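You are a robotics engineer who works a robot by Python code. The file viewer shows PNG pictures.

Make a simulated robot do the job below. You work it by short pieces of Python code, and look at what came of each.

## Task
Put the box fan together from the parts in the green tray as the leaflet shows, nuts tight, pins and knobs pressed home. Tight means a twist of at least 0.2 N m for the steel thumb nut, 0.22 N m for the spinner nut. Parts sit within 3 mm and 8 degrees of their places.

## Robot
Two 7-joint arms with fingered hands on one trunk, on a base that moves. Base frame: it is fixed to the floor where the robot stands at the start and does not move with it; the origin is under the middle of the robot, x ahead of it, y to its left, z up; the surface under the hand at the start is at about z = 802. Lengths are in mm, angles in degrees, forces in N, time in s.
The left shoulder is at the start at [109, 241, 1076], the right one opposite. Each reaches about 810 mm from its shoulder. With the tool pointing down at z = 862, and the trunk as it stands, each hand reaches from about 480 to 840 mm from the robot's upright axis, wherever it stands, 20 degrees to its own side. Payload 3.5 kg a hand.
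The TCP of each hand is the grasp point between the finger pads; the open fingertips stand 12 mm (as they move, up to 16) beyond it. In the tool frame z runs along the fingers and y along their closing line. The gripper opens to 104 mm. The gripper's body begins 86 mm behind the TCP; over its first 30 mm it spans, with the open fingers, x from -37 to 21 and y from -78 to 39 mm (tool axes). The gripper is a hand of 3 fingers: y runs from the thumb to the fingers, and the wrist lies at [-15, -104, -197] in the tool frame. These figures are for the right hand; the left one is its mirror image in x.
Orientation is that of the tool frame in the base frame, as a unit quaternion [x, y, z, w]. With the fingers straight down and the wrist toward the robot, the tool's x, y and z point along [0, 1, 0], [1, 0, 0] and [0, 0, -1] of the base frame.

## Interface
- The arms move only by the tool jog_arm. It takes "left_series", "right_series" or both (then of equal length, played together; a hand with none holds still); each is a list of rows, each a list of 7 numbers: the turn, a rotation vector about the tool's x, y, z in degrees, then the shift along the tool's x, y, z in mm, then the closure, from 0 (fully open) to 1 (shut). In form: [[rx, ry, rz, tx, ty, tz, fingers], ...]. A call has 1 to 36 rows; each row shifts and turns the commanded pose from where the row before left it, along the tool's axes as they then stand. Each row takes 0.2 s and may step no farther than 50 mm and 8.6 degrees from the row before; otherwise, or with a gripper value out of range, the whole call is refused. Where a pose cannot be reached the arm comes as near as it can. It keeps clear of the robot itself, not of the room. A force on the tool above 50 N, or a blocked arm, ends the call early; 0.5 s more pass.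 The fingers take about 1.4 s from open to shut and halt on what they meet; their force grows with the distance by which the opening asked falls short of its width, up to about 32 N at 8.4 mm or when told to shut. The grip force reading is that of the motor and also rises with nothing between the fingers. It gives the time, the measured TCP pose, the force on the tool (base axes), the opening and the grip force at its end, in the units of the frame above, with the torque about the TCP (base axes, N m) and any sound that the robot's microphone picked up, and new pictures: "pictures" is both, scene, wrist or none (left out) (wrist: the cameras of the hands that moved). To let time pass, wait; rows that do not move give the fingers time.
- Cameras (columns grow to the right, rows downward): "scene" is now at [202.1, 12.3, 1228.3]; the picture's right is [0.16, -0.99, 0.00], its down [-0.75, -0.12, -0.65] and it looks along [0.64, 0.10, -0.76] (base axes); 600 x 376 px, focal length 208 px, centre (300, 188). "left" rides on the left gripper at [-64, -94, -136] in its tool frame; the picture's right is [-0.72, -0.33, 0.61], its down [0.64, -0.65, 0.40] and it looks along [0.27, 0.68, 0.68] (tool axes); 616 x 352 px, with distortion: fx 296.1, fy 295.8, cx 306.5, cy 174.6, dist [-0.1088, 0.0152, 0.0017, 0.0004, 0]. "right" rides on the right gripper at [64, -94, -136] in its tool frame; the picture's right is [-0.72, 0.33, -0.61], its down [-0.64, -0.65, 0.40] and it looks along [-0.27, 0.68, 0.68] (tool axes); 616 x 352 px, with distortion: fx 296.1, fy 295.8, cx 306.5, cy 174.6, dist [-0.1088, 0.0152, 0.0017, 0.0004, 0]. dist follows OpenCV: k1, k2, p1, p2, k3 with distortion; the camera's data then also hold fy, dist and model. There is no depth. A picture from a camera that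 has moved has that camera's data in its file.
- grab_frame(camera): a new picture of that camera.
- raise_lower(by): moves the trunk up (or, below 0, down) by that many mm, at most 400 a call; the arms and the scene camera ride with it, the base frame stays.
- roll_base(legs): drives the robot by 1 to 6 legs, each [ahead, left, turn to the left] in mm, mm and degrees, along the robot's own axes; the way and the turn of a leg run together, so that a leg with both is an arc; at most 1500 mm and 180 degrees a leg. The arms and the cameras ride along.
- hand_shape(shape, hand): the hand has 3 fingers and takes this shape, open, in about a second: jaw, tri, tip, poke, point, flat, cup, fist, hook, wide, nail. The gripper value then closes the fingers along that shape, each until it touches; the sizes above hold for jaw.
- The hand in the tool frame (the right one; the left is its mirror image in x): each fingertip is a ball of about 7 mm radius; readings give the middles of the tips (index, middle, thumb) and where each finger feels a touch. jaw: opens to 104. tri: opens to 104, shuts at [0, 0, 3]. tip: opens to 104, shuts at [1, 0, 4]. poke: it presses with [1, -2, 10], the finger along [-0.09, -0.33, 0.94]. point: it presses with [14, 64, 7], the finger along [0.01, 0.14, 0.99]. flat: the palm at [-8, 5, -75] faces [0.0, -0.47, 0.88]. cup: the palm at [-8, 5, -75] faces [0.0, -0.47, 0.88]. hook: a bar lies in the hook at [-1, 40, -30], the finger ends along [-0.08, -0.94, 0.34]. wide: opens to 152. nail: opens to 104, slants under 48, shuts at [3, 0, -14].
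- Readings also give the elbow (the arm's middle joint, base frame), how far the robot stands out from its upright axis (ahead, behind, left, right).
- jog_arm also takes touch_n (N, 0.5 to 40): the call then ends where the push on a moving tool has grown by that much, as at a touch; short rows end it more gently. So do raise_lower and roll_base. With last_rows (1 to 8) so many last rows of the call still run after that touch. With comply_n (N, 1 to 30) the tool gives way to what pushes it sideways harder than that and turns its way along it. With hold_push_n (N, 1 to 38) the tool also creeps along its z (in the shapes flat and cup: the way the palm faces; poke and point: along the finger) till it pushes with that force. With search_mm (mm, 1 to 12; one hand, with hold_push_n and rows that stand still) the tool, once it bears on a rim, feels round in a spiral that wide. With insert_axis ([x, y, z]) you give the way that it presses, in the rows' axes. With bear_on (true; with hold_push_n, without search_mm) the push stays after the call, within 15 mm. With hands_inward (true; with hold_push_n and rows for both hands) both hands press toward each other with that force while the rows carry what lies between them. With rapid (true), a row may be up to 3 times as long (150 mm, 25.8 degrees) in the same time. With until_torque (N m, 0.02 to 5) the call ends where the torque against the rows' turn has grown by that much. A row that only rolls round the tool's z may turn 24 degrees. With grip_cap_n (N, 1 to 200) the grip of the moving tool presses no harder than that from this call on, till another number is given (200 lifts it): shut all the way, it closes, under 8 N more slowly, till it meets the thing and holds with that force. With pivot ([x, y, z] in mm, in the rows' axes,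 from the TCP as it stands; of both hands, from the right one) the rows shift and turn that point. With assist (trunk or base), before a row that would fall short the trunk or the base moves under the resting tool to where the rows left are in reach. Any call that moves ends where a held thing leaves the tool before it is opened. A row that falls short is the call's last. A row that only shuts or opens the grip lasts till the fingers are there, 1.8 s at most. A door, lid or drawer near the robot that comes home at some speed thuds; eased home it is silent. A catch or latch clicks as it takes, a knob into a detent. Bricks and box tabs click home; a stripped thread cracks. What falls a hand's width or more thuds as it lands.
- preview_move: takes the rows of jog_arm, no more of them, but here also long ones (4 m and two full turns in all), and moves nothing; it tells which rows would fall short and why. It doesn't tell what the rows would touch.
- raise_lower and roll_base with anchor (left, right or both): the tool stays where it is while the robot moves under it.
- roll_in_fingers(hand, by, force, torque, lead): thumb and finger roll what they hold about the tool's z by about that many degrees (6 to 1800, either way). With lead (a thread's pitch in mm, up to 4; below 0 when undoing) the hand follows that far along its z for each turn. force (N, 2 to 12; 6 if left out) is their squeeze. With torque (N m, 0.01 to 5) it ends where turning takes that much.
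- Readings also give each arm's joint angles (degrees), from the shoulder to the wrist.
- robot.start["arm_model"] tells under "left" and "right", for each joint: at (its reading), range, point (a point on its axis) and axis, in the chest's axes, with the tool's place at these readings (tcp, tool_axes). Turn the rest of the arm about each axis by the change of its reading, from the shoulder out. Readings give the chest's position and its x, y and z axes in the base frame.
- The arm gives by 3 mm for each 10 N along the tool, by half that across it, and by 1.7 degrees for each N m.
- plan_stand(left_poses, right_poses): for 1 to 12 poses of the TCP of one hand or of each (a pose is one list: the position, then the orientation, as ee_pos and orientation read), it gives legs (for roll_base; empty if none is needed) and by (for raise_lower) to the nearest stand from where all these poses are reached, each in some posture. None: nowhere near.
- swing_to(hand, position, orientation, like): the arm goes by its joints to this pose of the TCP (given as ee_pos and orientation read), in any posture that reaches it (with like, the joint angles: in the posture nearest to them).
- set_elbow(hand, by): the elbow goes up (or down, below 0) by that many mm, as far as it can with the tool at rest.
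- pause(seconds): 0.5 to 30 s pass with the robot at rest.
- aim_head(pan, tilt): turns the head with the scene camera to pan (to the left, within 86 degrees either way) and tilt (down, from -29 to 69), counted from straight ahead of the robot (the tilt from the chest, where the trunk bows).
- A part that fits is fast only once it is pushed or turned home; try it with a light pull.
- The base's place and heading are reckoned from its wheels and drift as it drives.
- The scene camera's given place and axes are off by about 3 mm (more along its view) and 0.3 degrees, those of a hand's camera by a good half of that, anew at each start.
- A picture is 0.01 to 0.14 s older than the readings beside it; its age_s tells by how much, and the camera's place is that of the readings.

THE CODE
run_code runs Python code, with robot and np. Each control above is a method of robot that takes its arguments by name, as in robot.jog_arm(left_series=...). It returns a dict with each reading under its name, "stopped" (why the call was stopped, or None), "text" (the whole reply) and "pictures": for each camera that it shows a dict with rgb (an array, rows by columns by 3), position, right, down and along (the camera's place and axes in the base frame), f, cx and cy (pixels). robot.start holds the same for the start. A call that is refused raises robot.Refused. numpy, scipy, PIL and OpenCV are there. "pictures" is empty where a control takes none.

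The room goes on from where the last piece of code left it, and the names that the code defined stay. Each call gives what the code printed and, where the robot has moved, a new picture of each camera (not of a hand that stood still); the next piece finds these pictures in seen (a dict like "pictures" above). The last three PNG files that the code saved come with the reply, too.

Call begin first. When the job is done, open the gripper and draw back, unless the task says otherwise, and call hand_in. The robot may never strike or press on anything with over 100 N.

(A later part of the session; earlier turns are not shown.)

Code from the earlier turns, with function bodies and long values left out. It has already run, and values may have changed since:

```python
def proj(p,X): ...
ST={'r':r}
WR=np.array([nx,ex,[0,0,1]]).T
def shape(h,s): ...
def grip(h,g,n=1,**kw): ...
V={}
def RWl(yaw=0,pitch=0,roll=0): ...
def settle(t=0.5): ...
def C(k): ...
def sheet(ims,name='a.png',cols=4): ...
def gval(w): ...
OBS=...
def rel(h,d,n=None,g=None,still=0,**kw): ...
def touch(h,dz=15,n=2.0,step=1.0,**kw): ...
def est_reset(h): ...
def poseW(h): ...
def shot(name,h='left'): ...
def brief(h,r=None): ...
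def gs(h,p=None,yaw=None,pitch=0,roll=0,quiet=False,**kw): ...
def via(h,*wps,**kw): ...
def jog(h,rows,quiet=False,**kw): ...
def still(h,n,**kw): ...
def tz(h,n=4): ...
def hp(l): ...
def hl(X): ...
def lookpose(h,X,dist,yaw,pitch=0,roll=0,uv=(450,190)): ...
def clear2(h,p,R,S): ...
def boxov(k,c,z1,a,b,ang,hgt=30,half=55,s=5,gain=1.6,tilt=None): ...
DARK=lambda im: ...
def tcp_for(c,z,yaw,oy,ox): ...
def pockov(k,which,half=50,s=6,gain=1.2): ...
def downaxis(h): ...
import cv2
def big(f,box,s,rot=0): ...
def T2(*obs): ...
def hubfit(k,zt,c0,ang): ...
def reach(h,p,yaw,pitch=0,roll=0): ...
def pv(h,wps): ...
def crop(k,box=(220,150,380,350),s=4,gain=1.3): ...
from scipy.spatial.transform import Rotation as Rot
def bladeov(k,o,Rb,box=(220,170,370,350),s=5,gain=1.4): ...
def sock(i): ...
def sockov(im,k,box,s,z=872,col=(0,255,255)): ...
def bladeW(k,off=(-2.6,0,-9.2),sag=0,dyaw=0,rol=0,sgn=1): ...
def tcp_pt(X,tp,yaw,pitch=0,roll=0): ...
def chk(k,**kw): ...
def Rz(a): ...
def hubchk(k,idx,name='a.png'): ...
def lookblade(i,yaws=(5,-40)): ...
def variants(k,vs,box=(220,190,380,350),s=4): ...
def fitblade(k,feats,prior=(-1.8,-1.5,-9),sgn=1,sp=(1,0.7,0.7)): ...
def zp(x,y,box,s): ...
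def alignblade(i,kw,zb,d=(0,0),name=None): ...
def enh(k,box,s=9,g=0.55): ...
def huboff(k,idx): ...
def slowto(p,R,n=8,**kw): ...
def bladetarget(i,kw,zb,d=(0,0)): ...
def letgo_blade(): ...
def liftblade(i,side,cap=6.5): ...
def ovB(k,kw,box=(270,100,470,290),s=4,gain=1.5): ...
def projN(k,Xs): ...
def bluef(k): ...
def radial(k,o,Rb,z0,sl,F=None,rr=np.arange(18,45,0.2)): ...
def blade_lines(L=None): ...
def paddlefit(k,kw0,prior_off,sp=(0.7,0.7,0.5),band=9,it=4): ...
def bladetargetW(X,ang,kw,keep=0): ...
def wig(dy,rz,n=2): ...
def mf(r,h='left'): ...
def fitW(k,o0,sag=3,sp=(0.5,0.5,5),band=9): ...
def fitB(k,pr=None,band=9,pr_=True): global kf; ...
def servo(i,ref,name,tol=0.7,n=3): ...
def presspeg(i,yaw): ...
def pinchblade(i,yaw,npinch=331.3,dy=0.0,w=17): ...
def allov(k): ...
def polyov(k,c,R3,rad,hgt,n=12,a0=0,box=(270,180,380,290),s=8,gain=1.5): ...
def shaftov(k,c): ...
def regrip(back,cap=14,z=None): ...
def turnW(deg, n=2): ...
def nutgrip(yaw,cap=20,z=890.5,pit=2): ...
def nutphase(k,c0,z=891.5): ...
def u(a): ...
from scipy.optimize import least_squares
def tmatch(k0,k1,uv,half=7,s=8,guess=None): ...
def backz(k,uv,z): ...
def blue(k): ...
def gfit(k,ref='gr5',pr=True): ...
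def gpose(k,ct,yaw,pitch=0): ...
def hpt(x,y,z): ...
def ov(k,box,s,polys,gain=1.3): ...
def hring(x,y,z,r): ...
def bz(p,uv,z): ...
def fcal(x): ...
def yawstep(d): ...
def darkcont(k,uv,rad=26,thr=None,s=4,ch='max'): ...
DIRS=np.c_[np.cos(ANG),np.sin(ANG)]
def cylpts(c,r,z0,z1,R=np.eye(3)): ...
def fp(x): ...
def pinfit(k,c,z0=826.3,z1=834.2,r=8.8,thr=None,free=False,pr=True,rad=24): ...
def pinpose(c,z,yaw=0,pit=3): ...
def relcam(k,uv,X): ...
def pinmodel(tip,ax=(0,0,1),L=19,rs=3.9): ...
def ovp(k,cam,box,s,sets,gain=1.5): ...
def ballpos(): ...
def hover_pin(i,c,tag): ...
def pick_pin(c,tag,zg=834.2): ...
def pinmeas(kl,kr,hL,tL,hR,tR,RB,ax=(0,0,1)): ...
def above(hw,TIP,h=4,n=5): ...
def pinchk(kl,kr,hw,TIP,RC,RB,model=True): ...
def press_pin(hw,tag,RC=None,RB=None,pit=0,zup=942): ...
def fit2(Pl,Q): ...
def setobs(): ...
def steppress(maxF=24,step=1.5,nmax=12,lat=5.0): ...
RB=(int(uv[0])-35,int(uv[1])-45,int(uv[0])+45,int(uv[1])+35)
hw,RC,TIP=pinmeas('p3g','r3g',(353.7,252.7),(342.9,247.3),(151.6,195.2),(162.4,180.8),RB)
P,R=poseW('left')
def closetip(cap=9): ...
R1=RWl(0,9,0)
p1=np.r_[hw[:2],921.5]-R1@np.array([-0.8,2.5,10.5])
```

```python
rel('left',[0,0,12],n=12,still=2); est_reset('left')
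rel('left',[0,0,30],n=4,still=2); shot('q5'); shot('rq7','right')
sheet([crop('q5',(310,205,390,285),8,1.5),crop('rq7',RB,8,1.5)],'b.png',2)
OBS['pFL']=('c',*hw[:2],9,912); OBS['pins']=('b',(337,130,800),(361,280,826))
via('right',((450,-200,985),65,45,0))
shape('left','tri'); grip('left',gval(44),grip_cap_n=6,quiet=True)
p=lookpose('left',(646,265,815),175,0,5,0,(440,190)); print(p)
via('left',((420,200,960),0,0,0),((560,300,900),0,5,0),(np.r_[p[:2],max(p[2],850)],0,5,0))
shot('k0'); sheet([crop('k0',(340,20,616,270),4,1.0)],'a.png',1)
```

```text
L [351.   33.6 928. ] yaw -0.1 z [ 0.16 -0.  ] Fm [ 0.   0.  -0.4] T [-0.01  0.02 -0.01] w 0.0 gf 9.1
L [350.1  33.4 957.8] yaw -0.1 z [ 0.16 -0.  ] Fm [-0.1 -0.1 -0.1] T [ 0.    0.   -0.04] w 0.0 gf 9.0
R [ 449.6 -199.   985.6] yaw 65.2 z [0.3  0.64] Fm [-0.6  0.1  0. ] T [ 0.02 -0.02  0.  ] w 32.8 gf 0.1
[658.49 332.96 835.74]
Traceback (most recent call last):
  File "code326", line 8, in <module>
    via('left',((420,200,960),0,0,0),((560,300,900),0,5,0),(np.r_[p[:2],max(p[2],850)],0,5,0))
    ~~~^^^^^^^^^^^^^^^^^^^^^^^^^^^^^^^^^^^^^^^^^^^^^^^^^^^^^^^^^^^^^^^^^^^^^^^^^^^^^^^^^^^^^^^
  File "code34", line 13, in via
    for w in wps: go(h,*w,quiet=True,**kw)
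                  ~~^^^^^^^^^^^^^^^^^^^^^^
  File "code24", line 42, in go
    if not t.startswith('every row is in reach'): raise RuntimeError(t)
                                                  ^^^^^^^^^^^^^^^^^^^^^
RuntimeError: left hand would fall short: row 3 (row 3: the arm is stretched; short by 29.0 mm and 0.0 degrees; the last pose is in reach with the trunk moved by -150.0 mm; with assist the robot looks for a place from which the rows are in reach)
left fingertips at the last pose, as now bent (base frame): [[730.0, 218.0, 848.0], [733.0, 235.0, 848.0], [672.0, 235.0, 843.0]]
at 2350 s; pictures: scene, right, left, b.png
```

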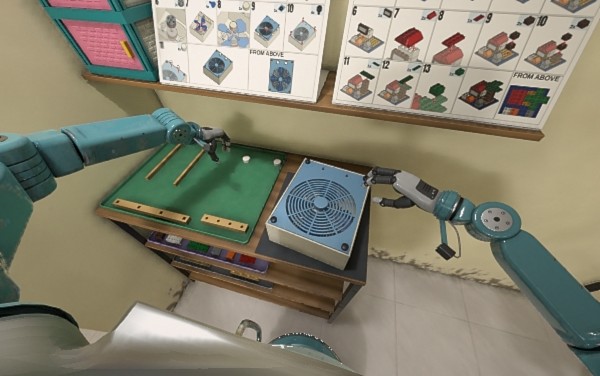

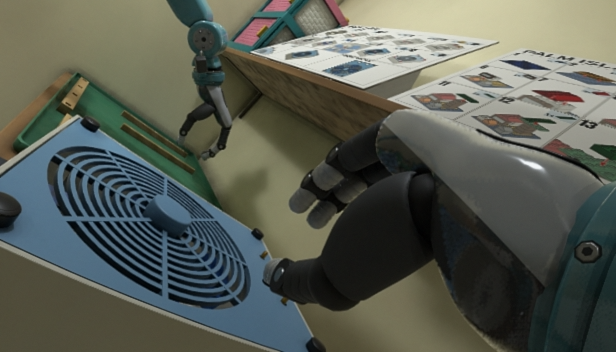

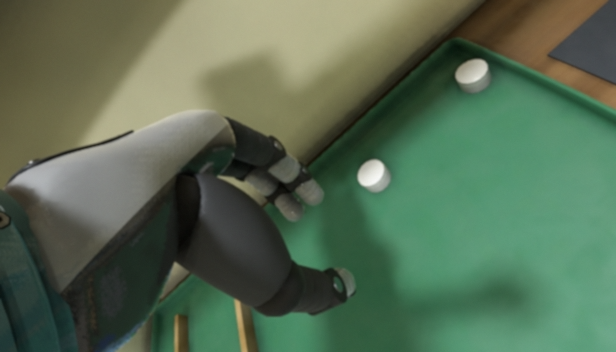

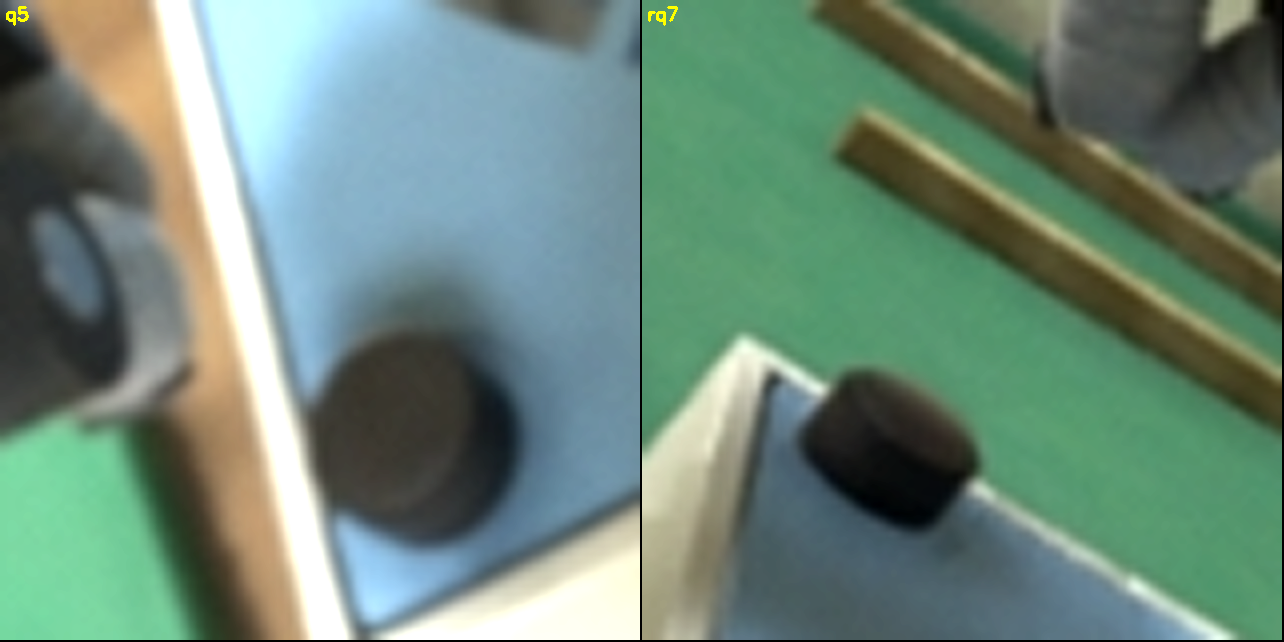

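```python
gs('left',(460,290,940),0,5,0)
r=robot.raise_lower(by=-130,anchor='both'); ST['r']=r; print(r['stopped']); est_reset('left'); est_reset('right'); settle(); brief('left'); brief('right'); print(ST['r']['chest position'],ST['r']['chest axes'],ST['r']['left_joint angles'],WR.T@np.array(ST['r']['left_elbow']),WR.T@np.array(ST['r']['right_elbow']))
for c in ((646,265),(659,136.5)):
    for pit in (0,4):
        print(c,pit,pv('left',[((560,c[1],890),0,pit,0),((c[0],c[1],860),0,pit,0),((c[0],c[1],816),0,pit,0)])[:200])
print(pv('left',[((658,333,850),0,5,0)])[:200])
```

```text
L [459.1 290.5 938.6] yaw 0.1 z [ 0.09 -0.  ] Fm [0.1 0.4 0.3] T [0.01 0.   0.03] w 46.0 gf 0.0
None
L [459.6 290.2 938.5] yaw 0.1 z [ 0.09 -0.  ] Fm [ 0.2 -0.5  0.1] T [ 0.   -0.02 -0.01] w 46.0 gf 0.0
R [ 449.3 -198.8  986. ] yaw 65.2 z [0.3  0.64] Fm [ 0.3 -0.2 -0.2] T [-0.01  0.01 -0.03] w 32.8 gf 0.1
[15.6, -134.9, 1113.5] [[0.9656, -0.1472, -0.2143], [0.1507, 0.9886, 0.0], [0.2118, -0.0323, 0.9768]] [87.4, 90.9, -71.8, 118.9, 69.3, -56.1, 34.6] [  77.65  411.76 1110.7 ] [ 194.75 -595.89  962.1 ]
(646, 265) 0 every row is in reach
(646, 265) 4 every row is in reach
(659, 136.5) 0 every row is in reach
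(659, 136.5) 4 every row is in reach
every row is in reach
at 2355 s; pictures: scene, left
```

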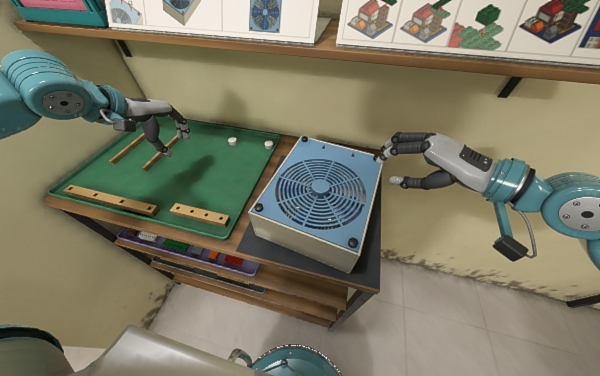

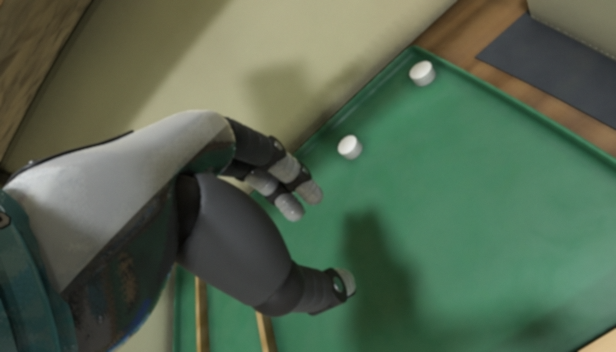

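```python
via('left',((560,310,890),0,5,0),((650,325,848),0,5,0))
shot('k0')
via('left',((620,235,852),-25,10,0))
shot('k1')
ims=[]
for k in ('k0','k1'):
    for c in ((646,265),(659,136.5)):
        uv=projN(k,[[c[0],c[1],812]])[0]; print(k,uv)
        u,v=int(np.clip(uv[0],40,576)),int(np.clip(uv[1],40,312)); ims.append(crop(k,(u-40,v-40,u+40,v+40),7,0.95))
sheet(ims,'a.png',2)
```

```text
L [650.2 324.7 848.2] yaw -0.1 z [0.08 0.  ] Fm [0.4 0.2 0.1] T [0.01 0.03 0.  ] w 46.0 gf 0.0
L [621.5 234.6 852.6] yaw -24.9 z [ 0.16 -0.08] Fm [-0.3 -0.2 -0. ] T [-0.02  0.05  0.01] w 46.0 gf 0.0
k0 [427.25 201.29]
k0 [583.58  47.77]
k1 [312.02 278.78]
k1 [393.52 134.5 ]
at 2360 s; pictures: scene, left, a.png
```

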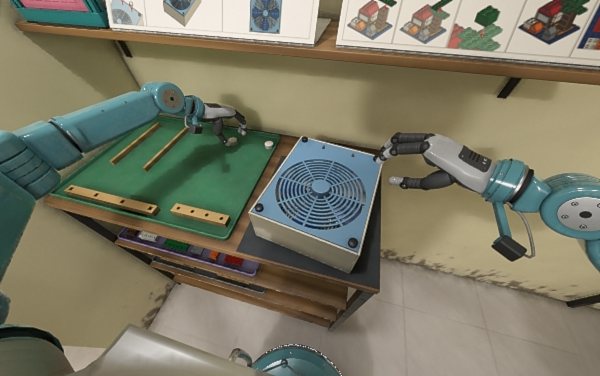

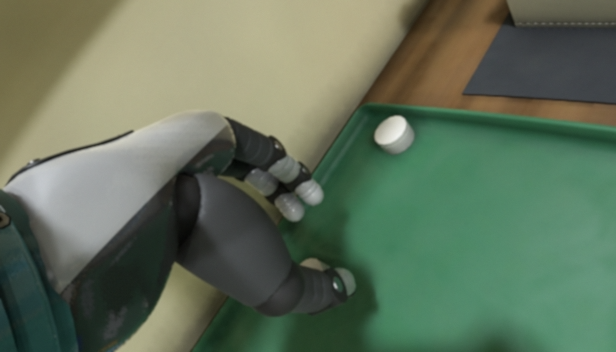

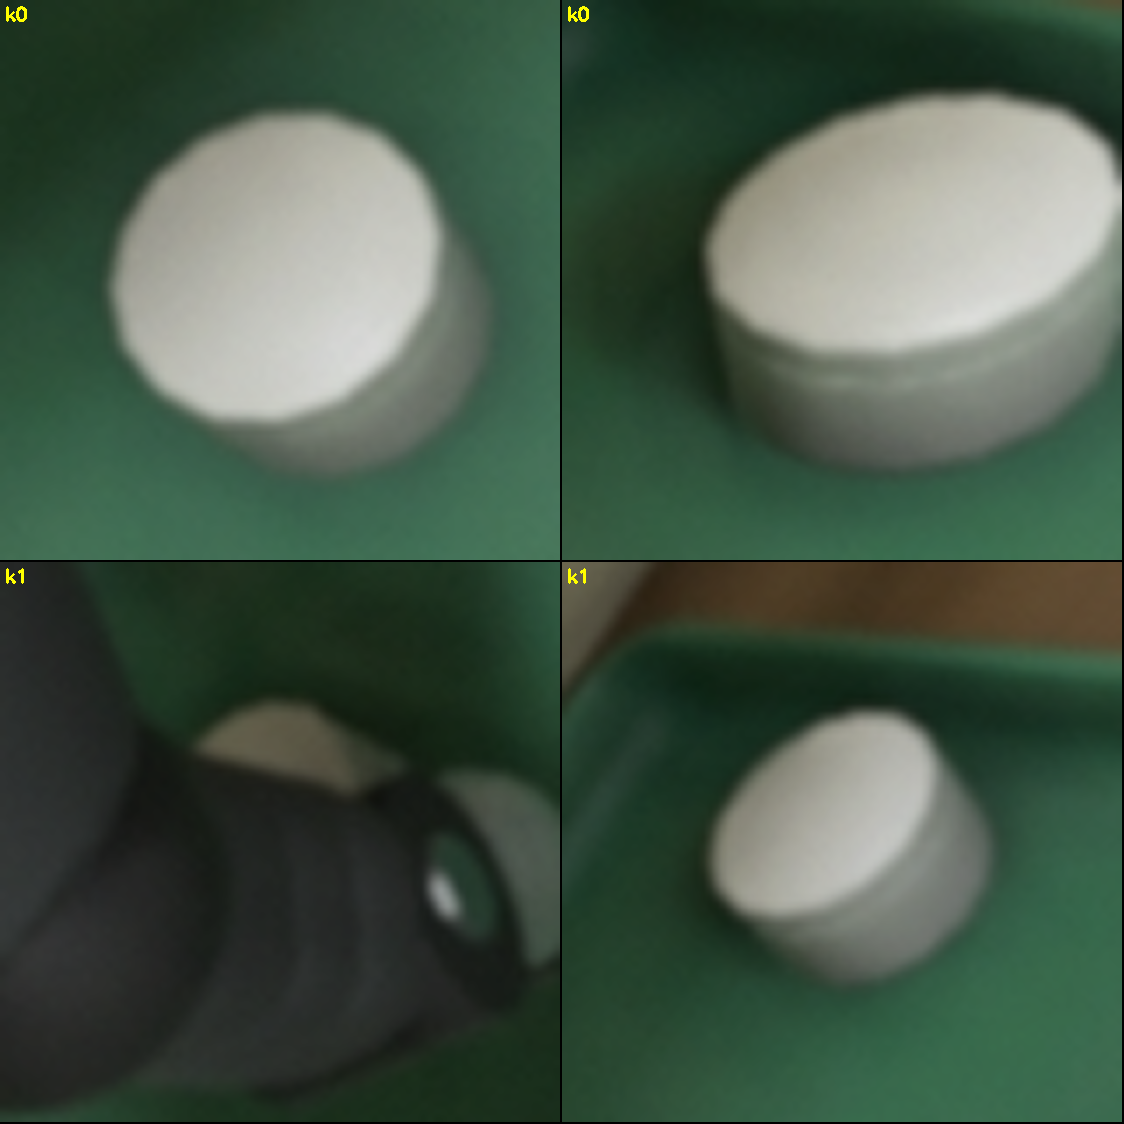

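```python
def knobcont(k,uv,rad=40,s=4,thr=0.84):
    x0,y0=max(int(uv[0]-rad),0),max(int(uv[1]-rad),0); im=V[k]['rgb'][y0:y0+2*rad,x0:x0+2*rad].astype(np.float32)
    im=cv2.resize(cv2.GaussianBlur(im,(0,0),0.5),None,fx=s,fy=s,interpolation=cv2.INTER_CUBIC)
    m=((im[...,0]/(im[...,1]+1)>thr)&(im[...,2]/(im[...,1]+1)>0.7)&(im[...,1]>60)).astype(np.uint8); m=cv2.morphologyEx(m,cv2.MORPH_OPEN,np.ones((7,7),np.uint8))
    cs,_=cv2.findContours(m,cv2.RETR_EXTERNAL,cv2.CHAIN_APPROX_NONE); c0=((np.array(uv)-[x0,y0])+0.5)*s
    c=max(cs,key=lambda c:cv2.pointPolygonTest(c,tuple(map(float,c0)),True))
    return (cv2.convexHull(c)[:,0,:]+0.5)/s-0.5+[x0,y0]
KD=[]
for k,i,c in (('k0',0,(646,265)),('k1',1,(659,136.5))):
    uv=projN(k,[[c[0],c[1],812]])[0]; KD.append((k,i,(knobcont(k,uv)@DIRS.T).max(0)))
for k,i,sup in KD:
    c=((646,265),(659,136.5))[i]
    f=lambda x:(projN(k,cylpts([x[0],x[1],0],x[2],804.5,x[3]))@DIRS.T).max(0)-sup
    s=least_squares(f,[*c,14,820],loss='soft_l1',f_scale=0.4); print(k,s.x,np.sqrt(np.mean(s.fun**2)))
```

```text
k0 [645.08 264.6   14.05 818.88] 0.4992249580678015
k1 [660.07 135.77  14.35 818.68] 0.5755347774872053
at 2360 s; pictures: none, as the robot has not moved
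```

```python
def knobfit(k,c,z0=804.5,z1=819.0,r=14.1,pr=True,dirs=None):
    uv=projN(k,[[c[0],c[1],(z0+z1)/2]])[0]; sup=(knobcont(k,uv)@DIRS.T).max(0); w=np.ones(36) if dirs is None else dirs
    f=lambda x:((projN(k,cylpts([x[0],x[1],0],r,z0,z1))@DIRS.T).max(0)-sup)*w
    s=least_squares(f,c[:2],loss='soft_l1',f_scale=0.4)
    if pr: print(k,s.x,np.sqrt(np.mean(s.fun**2)))
    return s.x
def knobpose(c,z,pit=2):
    R=RWl(0,pit,0); off=R@np.array([0,-1.5,3.3]); return np.array([c[0]-off[0],c[1]-off[1],z]),R
grip('left',gval(40),quiet=True)
p,R=knobpose((645,264.6),868); gs('left',p+[-5,15,0],R=R); shot('k2'); c=knobfit('k2',(645,264.6))
p,R=knobpose(c,838); gs('left',p,R=R); shot('k3')
sheet([ovp('k2',C('k2'),(320,190,420,290),6,[cylpts([*c,0],14.1,804.5,819)],1.3),ovp('k3',C('k3'),(290,190,390,290),6,[cylpts([*c,0],14.1,804.5,819)],1.3)],'a.png',2)
```

```text
L [640.9 280.1 868.7] yaw 0.2 z [0.04 0.01] Fm [0.2 0.  0.6] T [ 0.02  0.   -0.01] w 41.2 gf 0.1
k2 [645.71 265.45] 0.47313809472694063
L [647.9 265.3 837.4] yaw 0.1 z [ 0.03 -0.  ] Fm [ 0.3 -0.1  0.4] T [ 0.    0.   -0.01] w 41.2 gf 0.0
at 2364 s; pictures: scene, left, a.png
```

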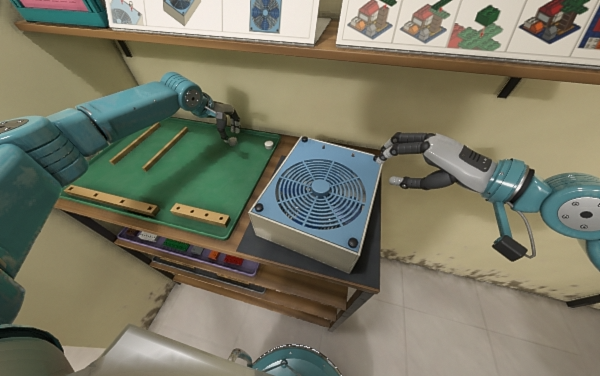

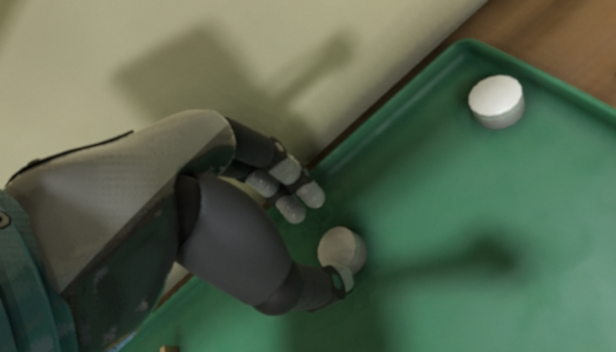

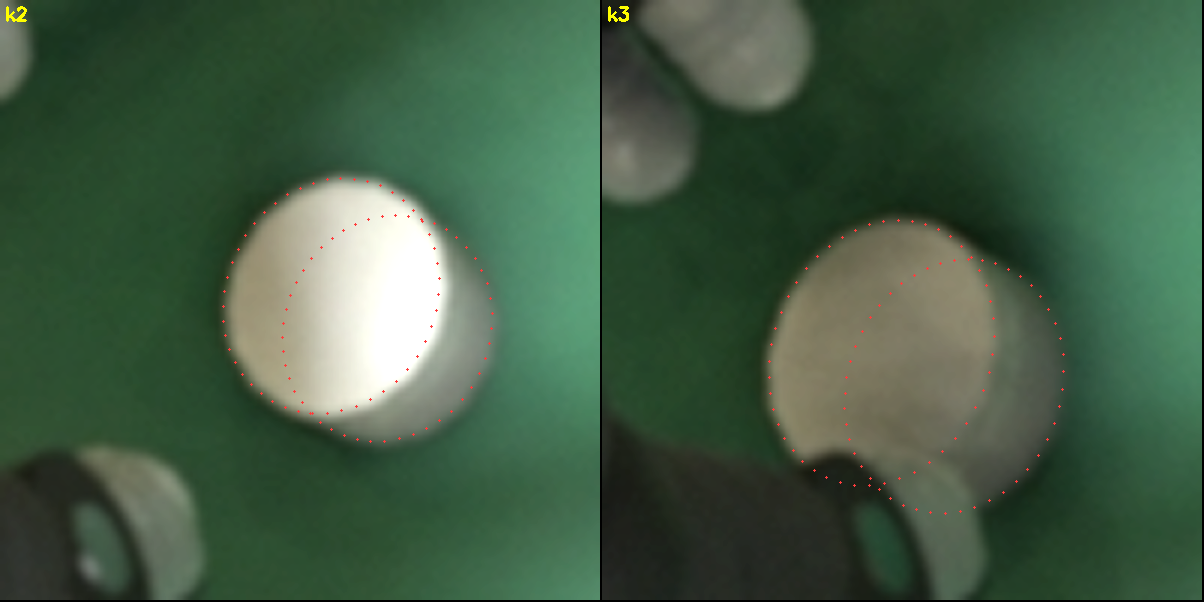

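```python
def pick_knob(c,tag):
    p,R=knobpose(c,830); P,_=poseW('left'); rel('left',p-P,n=2,still=1,quiet=True)
    r=touch('left',19,2.5,0.8); zf=poseW('left')[0][2]
    assert 811<zf<818.5
    rel('left',[0,0,2.5],n=1,still=2,quiet=True); shot(tag+'a')
    grip('left',gval(30),grip_cap_n=5,quiet=True); grip('left',1,grip_cap_n=5,quiet=True); still('left',2)
    still('left',3,grip_cap_n=8); shot(tag+'b')
    rel('left',[0,0,25],n=6,still=2); shot(tag+'c')
    sheet([crop(tag+k,(275,190,375,290),4,1.5) for k in 'abc'],'a.png',3)
pick_knob(c,'ka')
```

```text
L [647.  264.9 815.8] yaw 0.1 z [ 0.03 -0.  ] F [-0.3  0.3  0.3] T [-0.02  0.03  0.  ] w 41.2 gf 0.0 STOP stopped in row 20 (left hand): the force on the tool changed by as much as 
    left_touch: [-, -, [-4.5, -32.2, 12.5]]
L [646.6 264.7 818.4] yaw 0.1 z [ 0.03 -0.  ] Fm [-0.1  0.1  0.2] T [-0.04 -0.01 -0.04] w 23.1 gf 4.6
    left_touch: [[-6.6, 12.4, 2.7], [6.7, 13.4, 4.6], [1.0, -13.2, 3.0]]
L [646.6 264.7 818.4] yaw 0.1 z [ 0.03 -0.  ] Fm [ 0.1 -0.1  0.3] T [ 0.01 -0.03 -0.01] w 22.6 gf 7.7
    left_touch: [[-6.2, 13.1, 3.0], [6.6, 14.3, 4.4], [0.1, -12.9, 3.2]]
L [646.6 264.6 843.7] yaw 0.1 z [ 0.03 -0.  ] Fm [-0.4 -0.1 -0.1] T [ 0.02 -0.03 -0.01] w 23.1 gf 7.7
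    left_touch: [[-6.6, 13.2, 3.6], [7.0, 14.0, 3.3], [0.4, -12.7, 2.2]]
at 2375 s; pictures: scene, left, a.png
```

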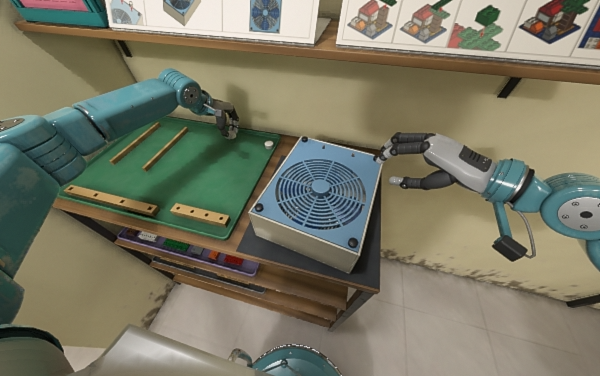

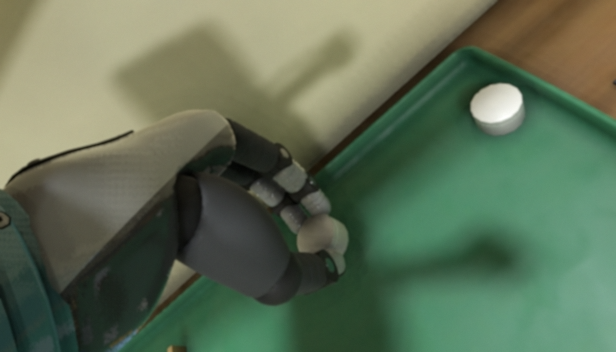

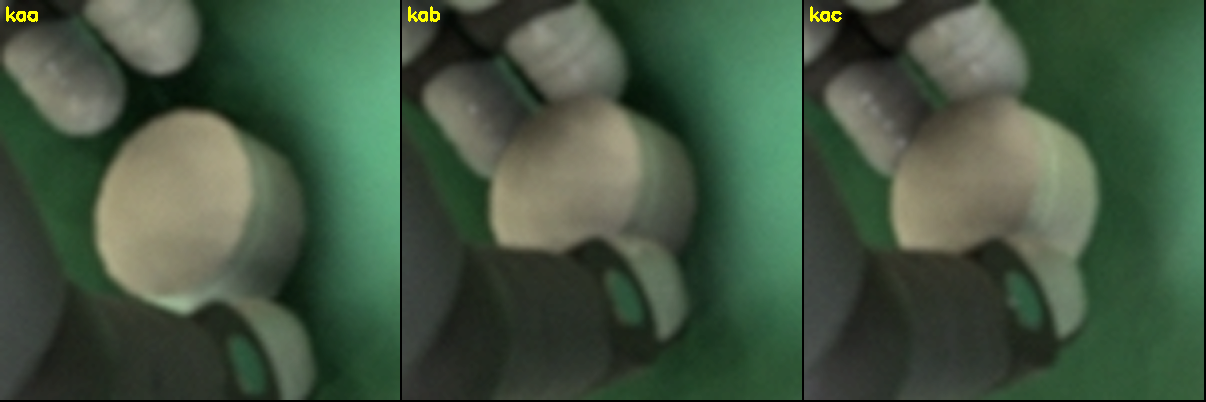

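```python
OBS.pop('knob2')
q=hp([137.9,39.8]); print(q)
via('right',((598,-182,965),65,45,0))
via('left',((600,265,880),0,2,0),((520,200,945),0,2,0),((510,-20,945),0,2,0),((q[0]-14,q[1]+4,940),0,2,0),step=20)
shot('ka1'); shot('rka1','right')
uv=projN('rka1',[[q[0],q[1],920]])[0]; print(uv); RB=(int(uv[0])-40,int(uv[1])-50,int(uv[0])+40,int(uv[1])+30); print(RB)
sheet([crop('ka1',(295,200,375,280),8,1.5),crop('rka1',RB,8,1.3)],'a.png',2)
```

```text
[578.8  -58.18]
R [ 599.1 -182.2  964.8] yaw 65.2 z [0.3  0.64] Fm [ 0.  -0.2  0.3] T [0.02 0.01 0.04] w 32.8 gf 0.0
    left_touch: [[-5.7, 12.6, 3.0], [6.6, 13.7, 3.5], [-0.3, -13.2, 2.7]]
L [566.2 -54.2 940.4] yaw 0.1 z [ 0.04 -0.  ] Fm [ 0.  -0.2 -0.1] T [-0.04  0.    0.  ] w 22.2 gf 7.8
    left_touch: [[-5.8, 12.7, 2.3], [6.9, 12.7, 3.7], [0.7, -13.4, 3.3]]
[183.62 179.82]
(143, 129, 223, 209)
at 2385 s; pictures: scene, right, left, a.png
```

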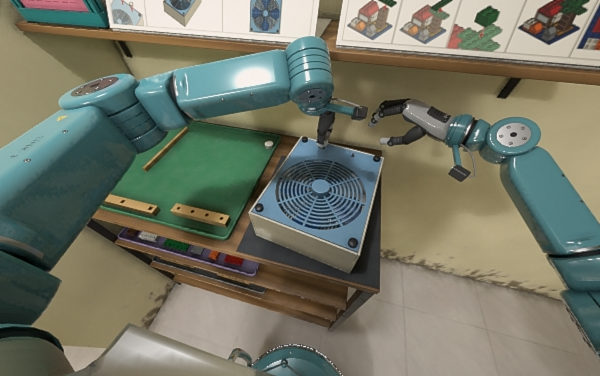

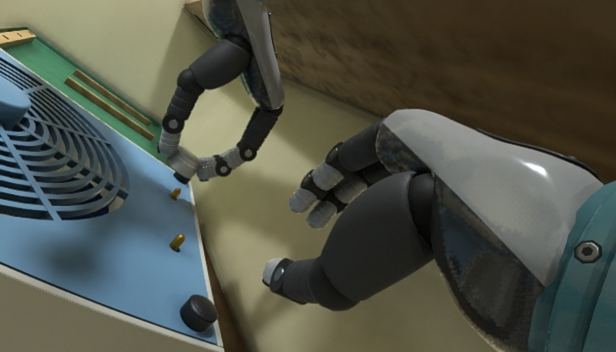

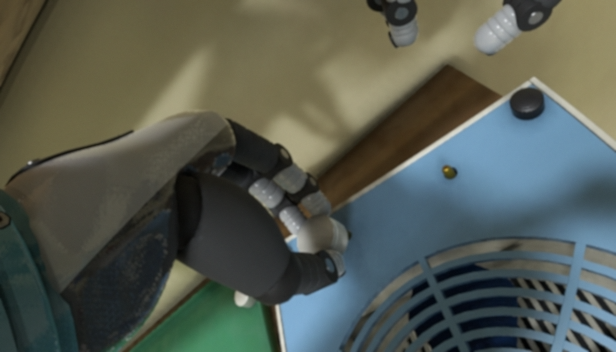

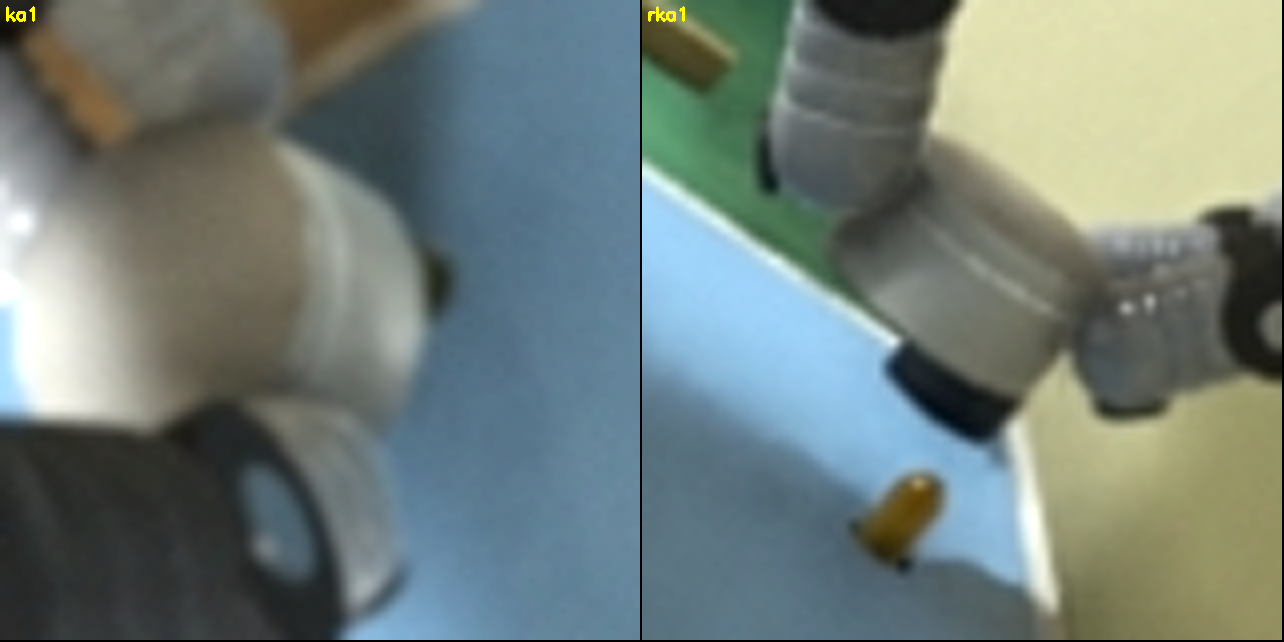

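```python
rel('left',[0,18,0],n=3,still=3)
shot('ka2'); shot('rka2','right')
qR=hp([137.9,-39.8])
ims=[]
for qq in (q,qR):
    uv=projN('ka2',[[qq[0],qq[1],908]])[0]; B=(int(uv[0])-20,int(uv[1])-20,int(uv[0])+20,int(uv[1])+20); print(B)
    ims.append(ovp('ka2',C('ka2'),B,14,[cylpts([*qq,0],3,903,912.5),cylpts([*qq,0],4.3,903,903)],1.6))
sheet(ims,'a.png',2)
```

```text
L [566.5 -36.2 940.7] yaw 0.1 z [ 0.04 -0.  ] Fm [-0.   0.1 -0.1] T [-0.01 -0.02 -0.01] w 22.2 gf 8.3
    left_touch: [[-5.8, 12.8, 2.4], [7.5, 12.7, 3.8], [0.9, -12.7, 3.1]]
(344, 196, 384, 236)
(453, 129, 493, 169)
at 2386 s; pictures: scene, left, a.png
```

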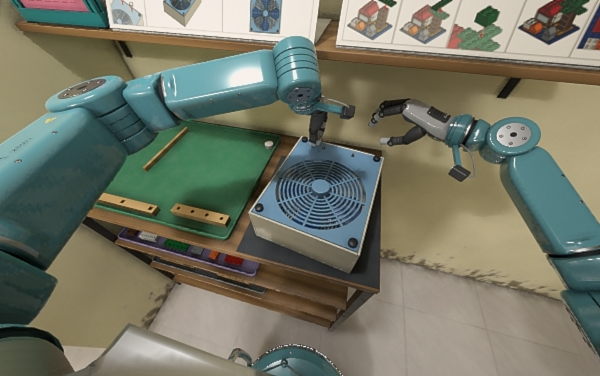

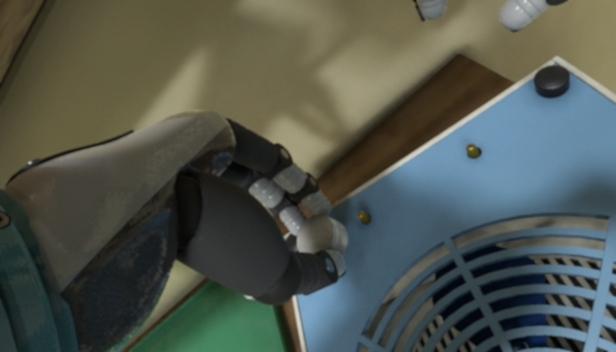

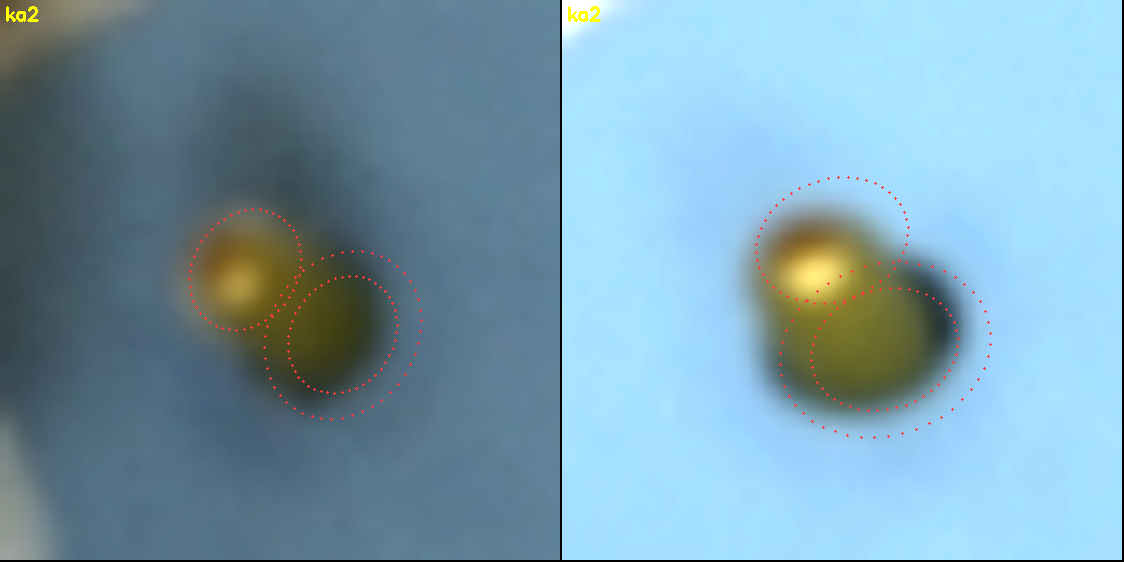

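```python
wd=((DIRS[:,1]<0.25)&~((DIRS[:,0]<0.3)&(DIRS[:,0]>-0.85)&(DIRS[:,1]<0))).astype(float)
cb=knobfit('kab',(646.6,264.7),dirs=wd); P,R=V['kab']['tcp']; KB=R.T@(np.r_[cb,804.5]-P); KAX=R.T@np.array([0,0,1.]); print(KB,KAX)
SH=backz('ka2',(360.1,215.3),913.0); print(SH,hl(SH[:2]))
RC=relcam('rka2',np.array((143+(921-642)/8-.44,129+480/8-.44)),SH)
def knobov(kl,kr,KB,RC,RB,LB=(295,200,375,280),SH=None):
    P,R=V[kl]['tcp']; X=P+R@KB; Rk=Rot.align_vectors([R@KAX],[[0,0,1]])[0].as_matrix()
    M=[cylpts(X,14.1,0,14.5,Rk),cylpts(SH,3,-10,-2),cylpts(SH,1.7,0,0)]
    print('knob bottom - shaft top',X-SH,'axis',R@KAX)
    sheet([ovp(kl,C(kl),LB,8,M),ovp(kr,RC,RB,8,M,1.3)],'a.png',2)
knobov('ka2','rka2',KB,RC,RB,SH=SH)
```

```text
kab [672.05 267.45] 3.5558409762563175
[ 2.75 25.02 14.74] [-0.    0.03 -1.  ]
[578.56 -57.6  913.  ] [137.58  40.34]
knob bottom - shaft top [13.52 24.28 13.67] axis [-0. -0.  1.]
at 2386 s; pictures: a.png
```

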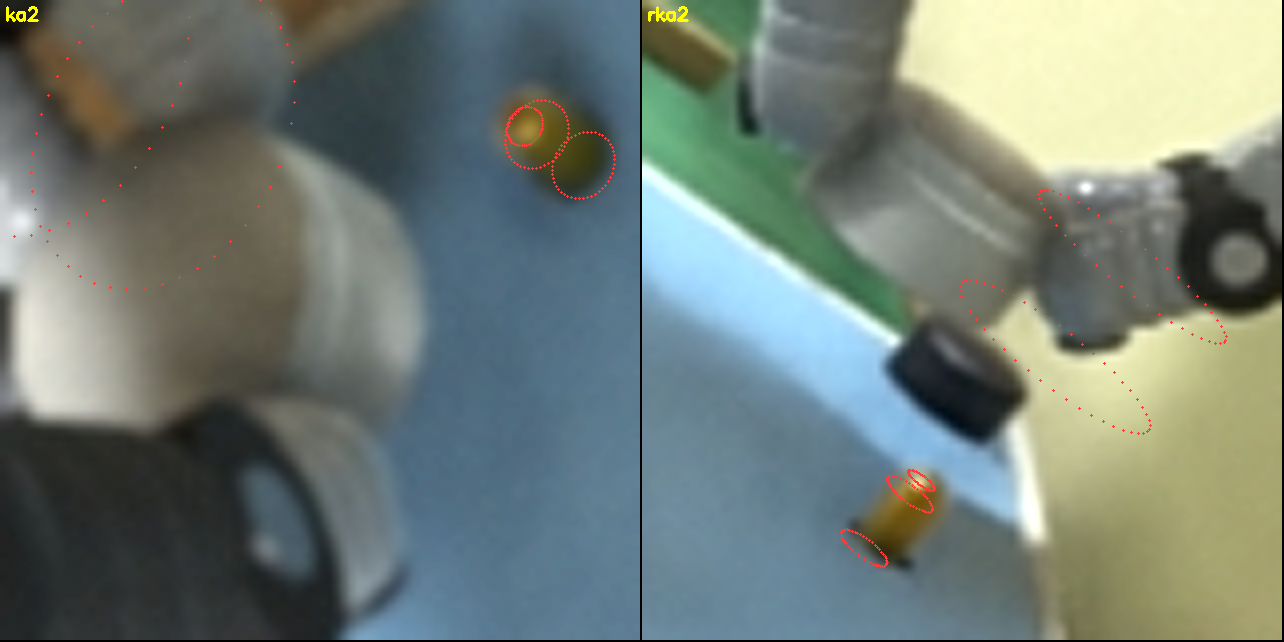

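```python
KB=np.array([0.4,0.3,14.3])
RC=relcam('rka2',np.array((143+(931-642)/8-.44,129+480/8-.44)),SH)
knobov('ka2','rka2',KB,RC,RB,SH=SH)
```

```text
knob bottom - shaft top [-11.2   21.91  13.2 ] axis [-0. -0.  1.]
at 2386 s; pictures: a.png
```

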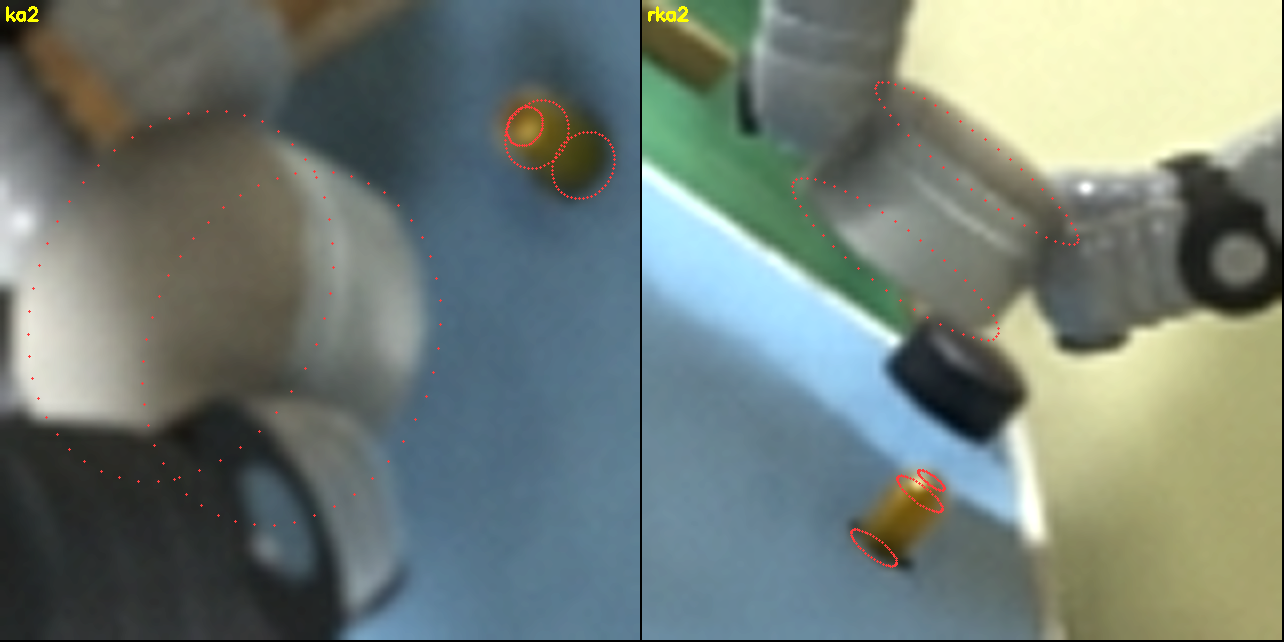

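```python
def cp(box,x,y,s=8,off=0): return np.array([box[0]+(x-off+0.5)/s-0.5,box[1]+(y+0.5)/s-0.5])
LB=(295,200,375,280)
def kfit(kl,RC,pts,KB0,tilt=True):
    P,R=V[kl]['tcp']; a=np.linspace(0,2*np.pi,360)
    def f(x):
        X=P+R@x[:3]; Rk=Rot.from_rotvec([x[3],x[4],0],degrees=True).as_matrix(); out=[]
        for cam,uv,h in pts:
            U=proj(C(kl) if cam=='L' else RC,X+np.c_[x[5]*np.cos(a),x[5]*np.sin(a),a*0+h*x[6]]@Rk.T); d=np.linalg.norm(U-uv,axis=1); j=d.argmin()
            t=U[(j+1)%359]-U[j-1]; t/=np.linalg.norm(t); out.append(t[0]*(uv-U[j])[1]-t[1]*(uv-U[j])[0])
        return np.r_[out,x[3:5]/(4 if tilt else 0.01),(x[5]-13.9)/0.6,(x[6]-14.5)/1.0]
    s=least_squares(f,np.r_[KB0,0,0,13.9,14.5],diff_step=None,x_scale=1.0); print(s.x,np.round(s.fun,1)); return s.x
pts=[('L',cp(LB,14,350),1),('L',cp(LB,30,410),1),('L',cp(LB,303,215),1),('L',cp(LB,298,300),1),('L',cp(LB,262,135),1),('L',cp(LB,385,200),0),('L',cp(LB,410,240),0),('L',cp(LB,427,320),0),('L',cp(LB,415,380),0),
('R',cp(RB,808,200,off=642),0),('R',cp(RB,850,257,off=642),0),('R',cp(RB,900,295,off=642),0),('R',cp(RB,975,330,off=642),0),('R',cp(RB,905,82,off=642),1),('R',cp(RB,980,125,off=642),1),('R',cp(RB,1040,178,off=642),1)]
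x=kfit('ka2',RC,pts,KB); KB=x[:3]
knobov('ka2','rka2',KB,RC,RB,SH=SH)
```

```text
[ 0.96  1.04 14.1  -1.19  0.2  13.91 15.21] [ 0.   0.  -0.1 -0.4 -0.2  0.2 -0.   0.3  0.1 -0.4  0.5  0.4 -0.4 -0.   0.3 -0.1 -0.3  0.   0.   0.7]
knob bottom - shaft top [-10.46  22.46  13.43] axis [-0. -0.  1.]
at 2386 s; pictures: a.png
```

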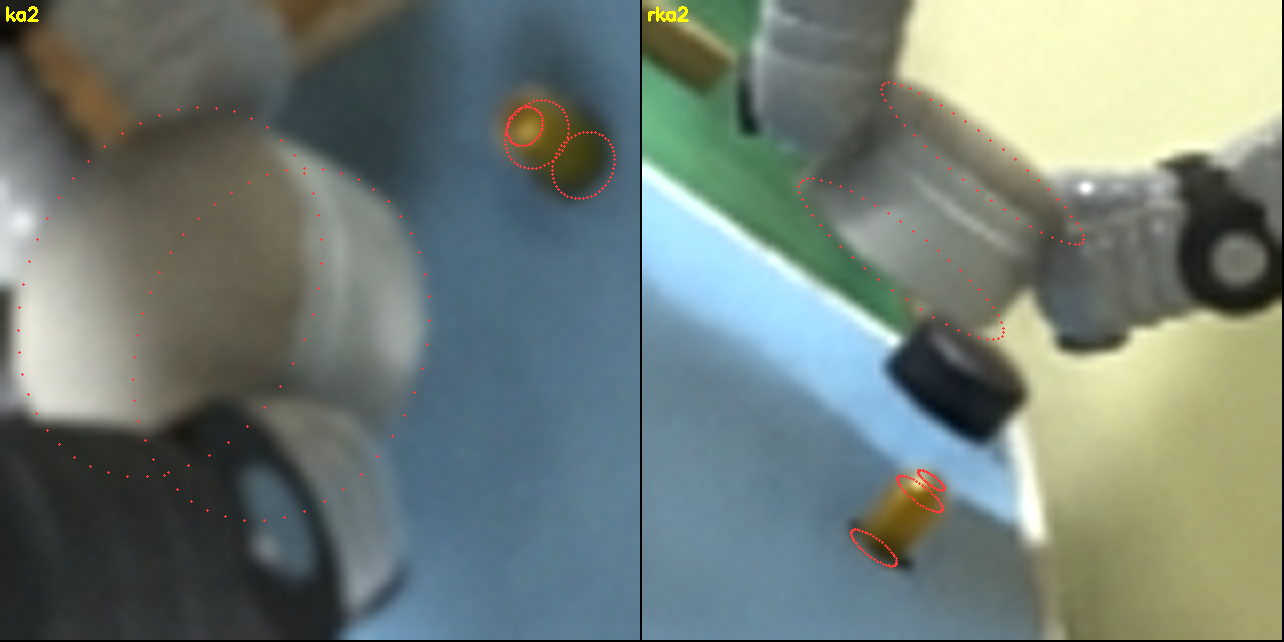

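```python
KB=np.array([0.96,0.8,14.1])
uvR=np.array([453+(815-562)/14-.46,129+262/14-.46]); SHR=backz('ka2',uvR,913.0); print(SHR,hl(SHR[:2]))
def refshift(k0,k1,X0):
    u0=projN(k0,[X0])[0]; g=projN(k1,[X0])[0]; u1,sc=tmatch(k0,k1,u0,7,6,g); X1=backz(k1,u1,X0[2]); print('ref shift',X1-X0,sc); return X1-X0
above(SH,KB,6); shot('ka3'); shot('rka3','right'); d=refshift('ka2','ka3',SHR)
knobov('ka3','rka3',KB,RC,RB,SH=SH)
```

```text
[ 567.06 -135.78  913.  ] [137.08 -38.68]
L [577.1 -58.7 933.1] yaw 0.1 z [ 0.04 -0.  ] Fm [ 0.1  0.  -0. ] T [-0.01 -0.    0.02] w 22.7 gf 8.0
    left_touch: [[-6.2, 13.1, 3.1], [7.1, 13.6, 2.8], [-0.3, -13.7, 3.2]]
ref shift [ 0.03 -0.28  0.  ] 0.98976475
knob bottom - shaft top [-0.37 -0.4   6.21] axis [-0. -0.  1.]
at 2388 s; pictures: scene, left, a.png
```

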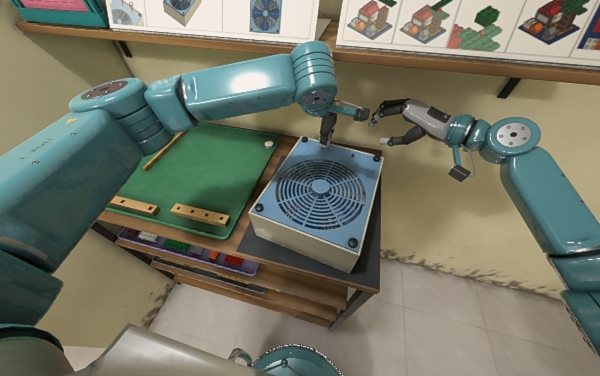

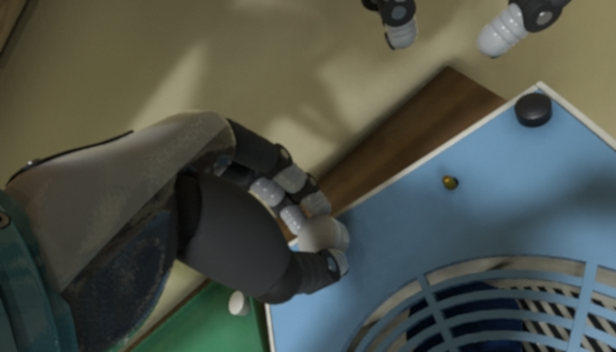

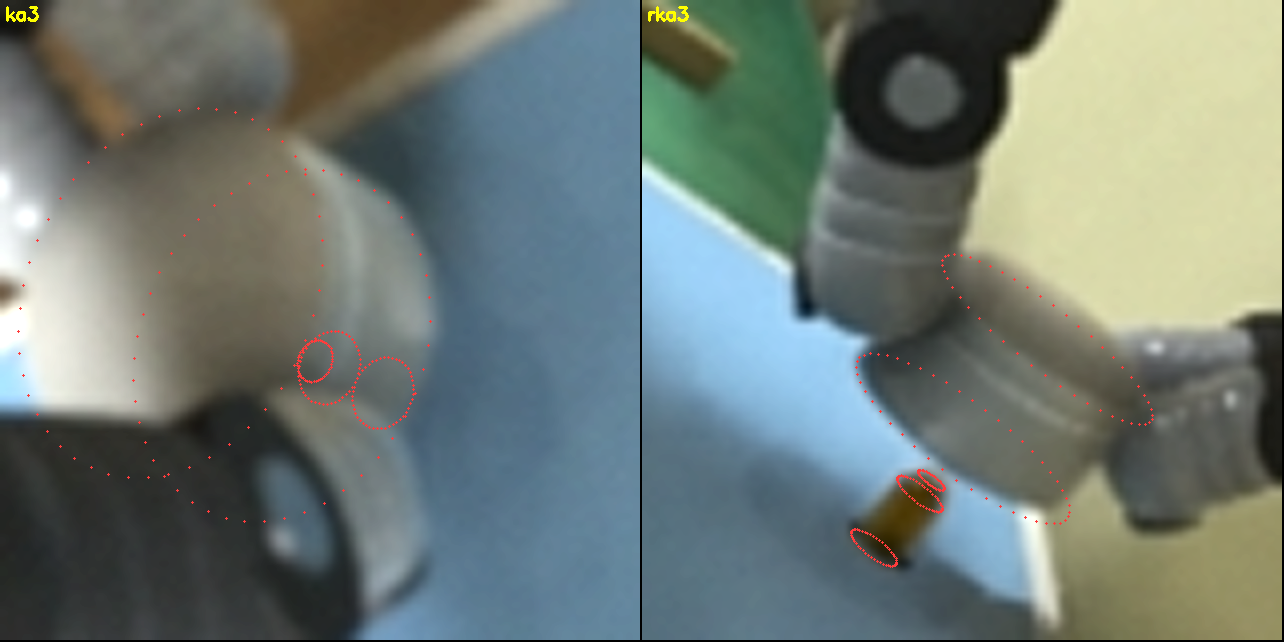

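```python
KB=np.array([0.1,0.8,14.0])
rel('left',[0.5,0.9,-2],n=1,still=2,quiet=True)
r=touch('left',16,2.5,0.6); print(tz('left',3))
shot('ka4'); shot('rka4','right'); knobov('ka4','rka4',KB,RC,RB,SH=SH)
```

```text
L [577.7 -57.8 915.9] yaw 0.1 z [ 0.04 -0.  ] F [-0.2 -0.   1. ] T [-0.01 -0.01  0.  ] w 21.9 gf 7.8
    left_touch: [[-5.8, 13.2, 2.2], [6.7, 13.0, 4.2], [0.4, -13.1, 2.5]]
[ 0.01 -0.01  0.01 -0.04  0.47  2.5 ]
knob bottom - shaft top [  0.53  -0.01 -11.19] axis [-0. -0.  1.]
at 2395 s; pictures: scene, left, a.png
```

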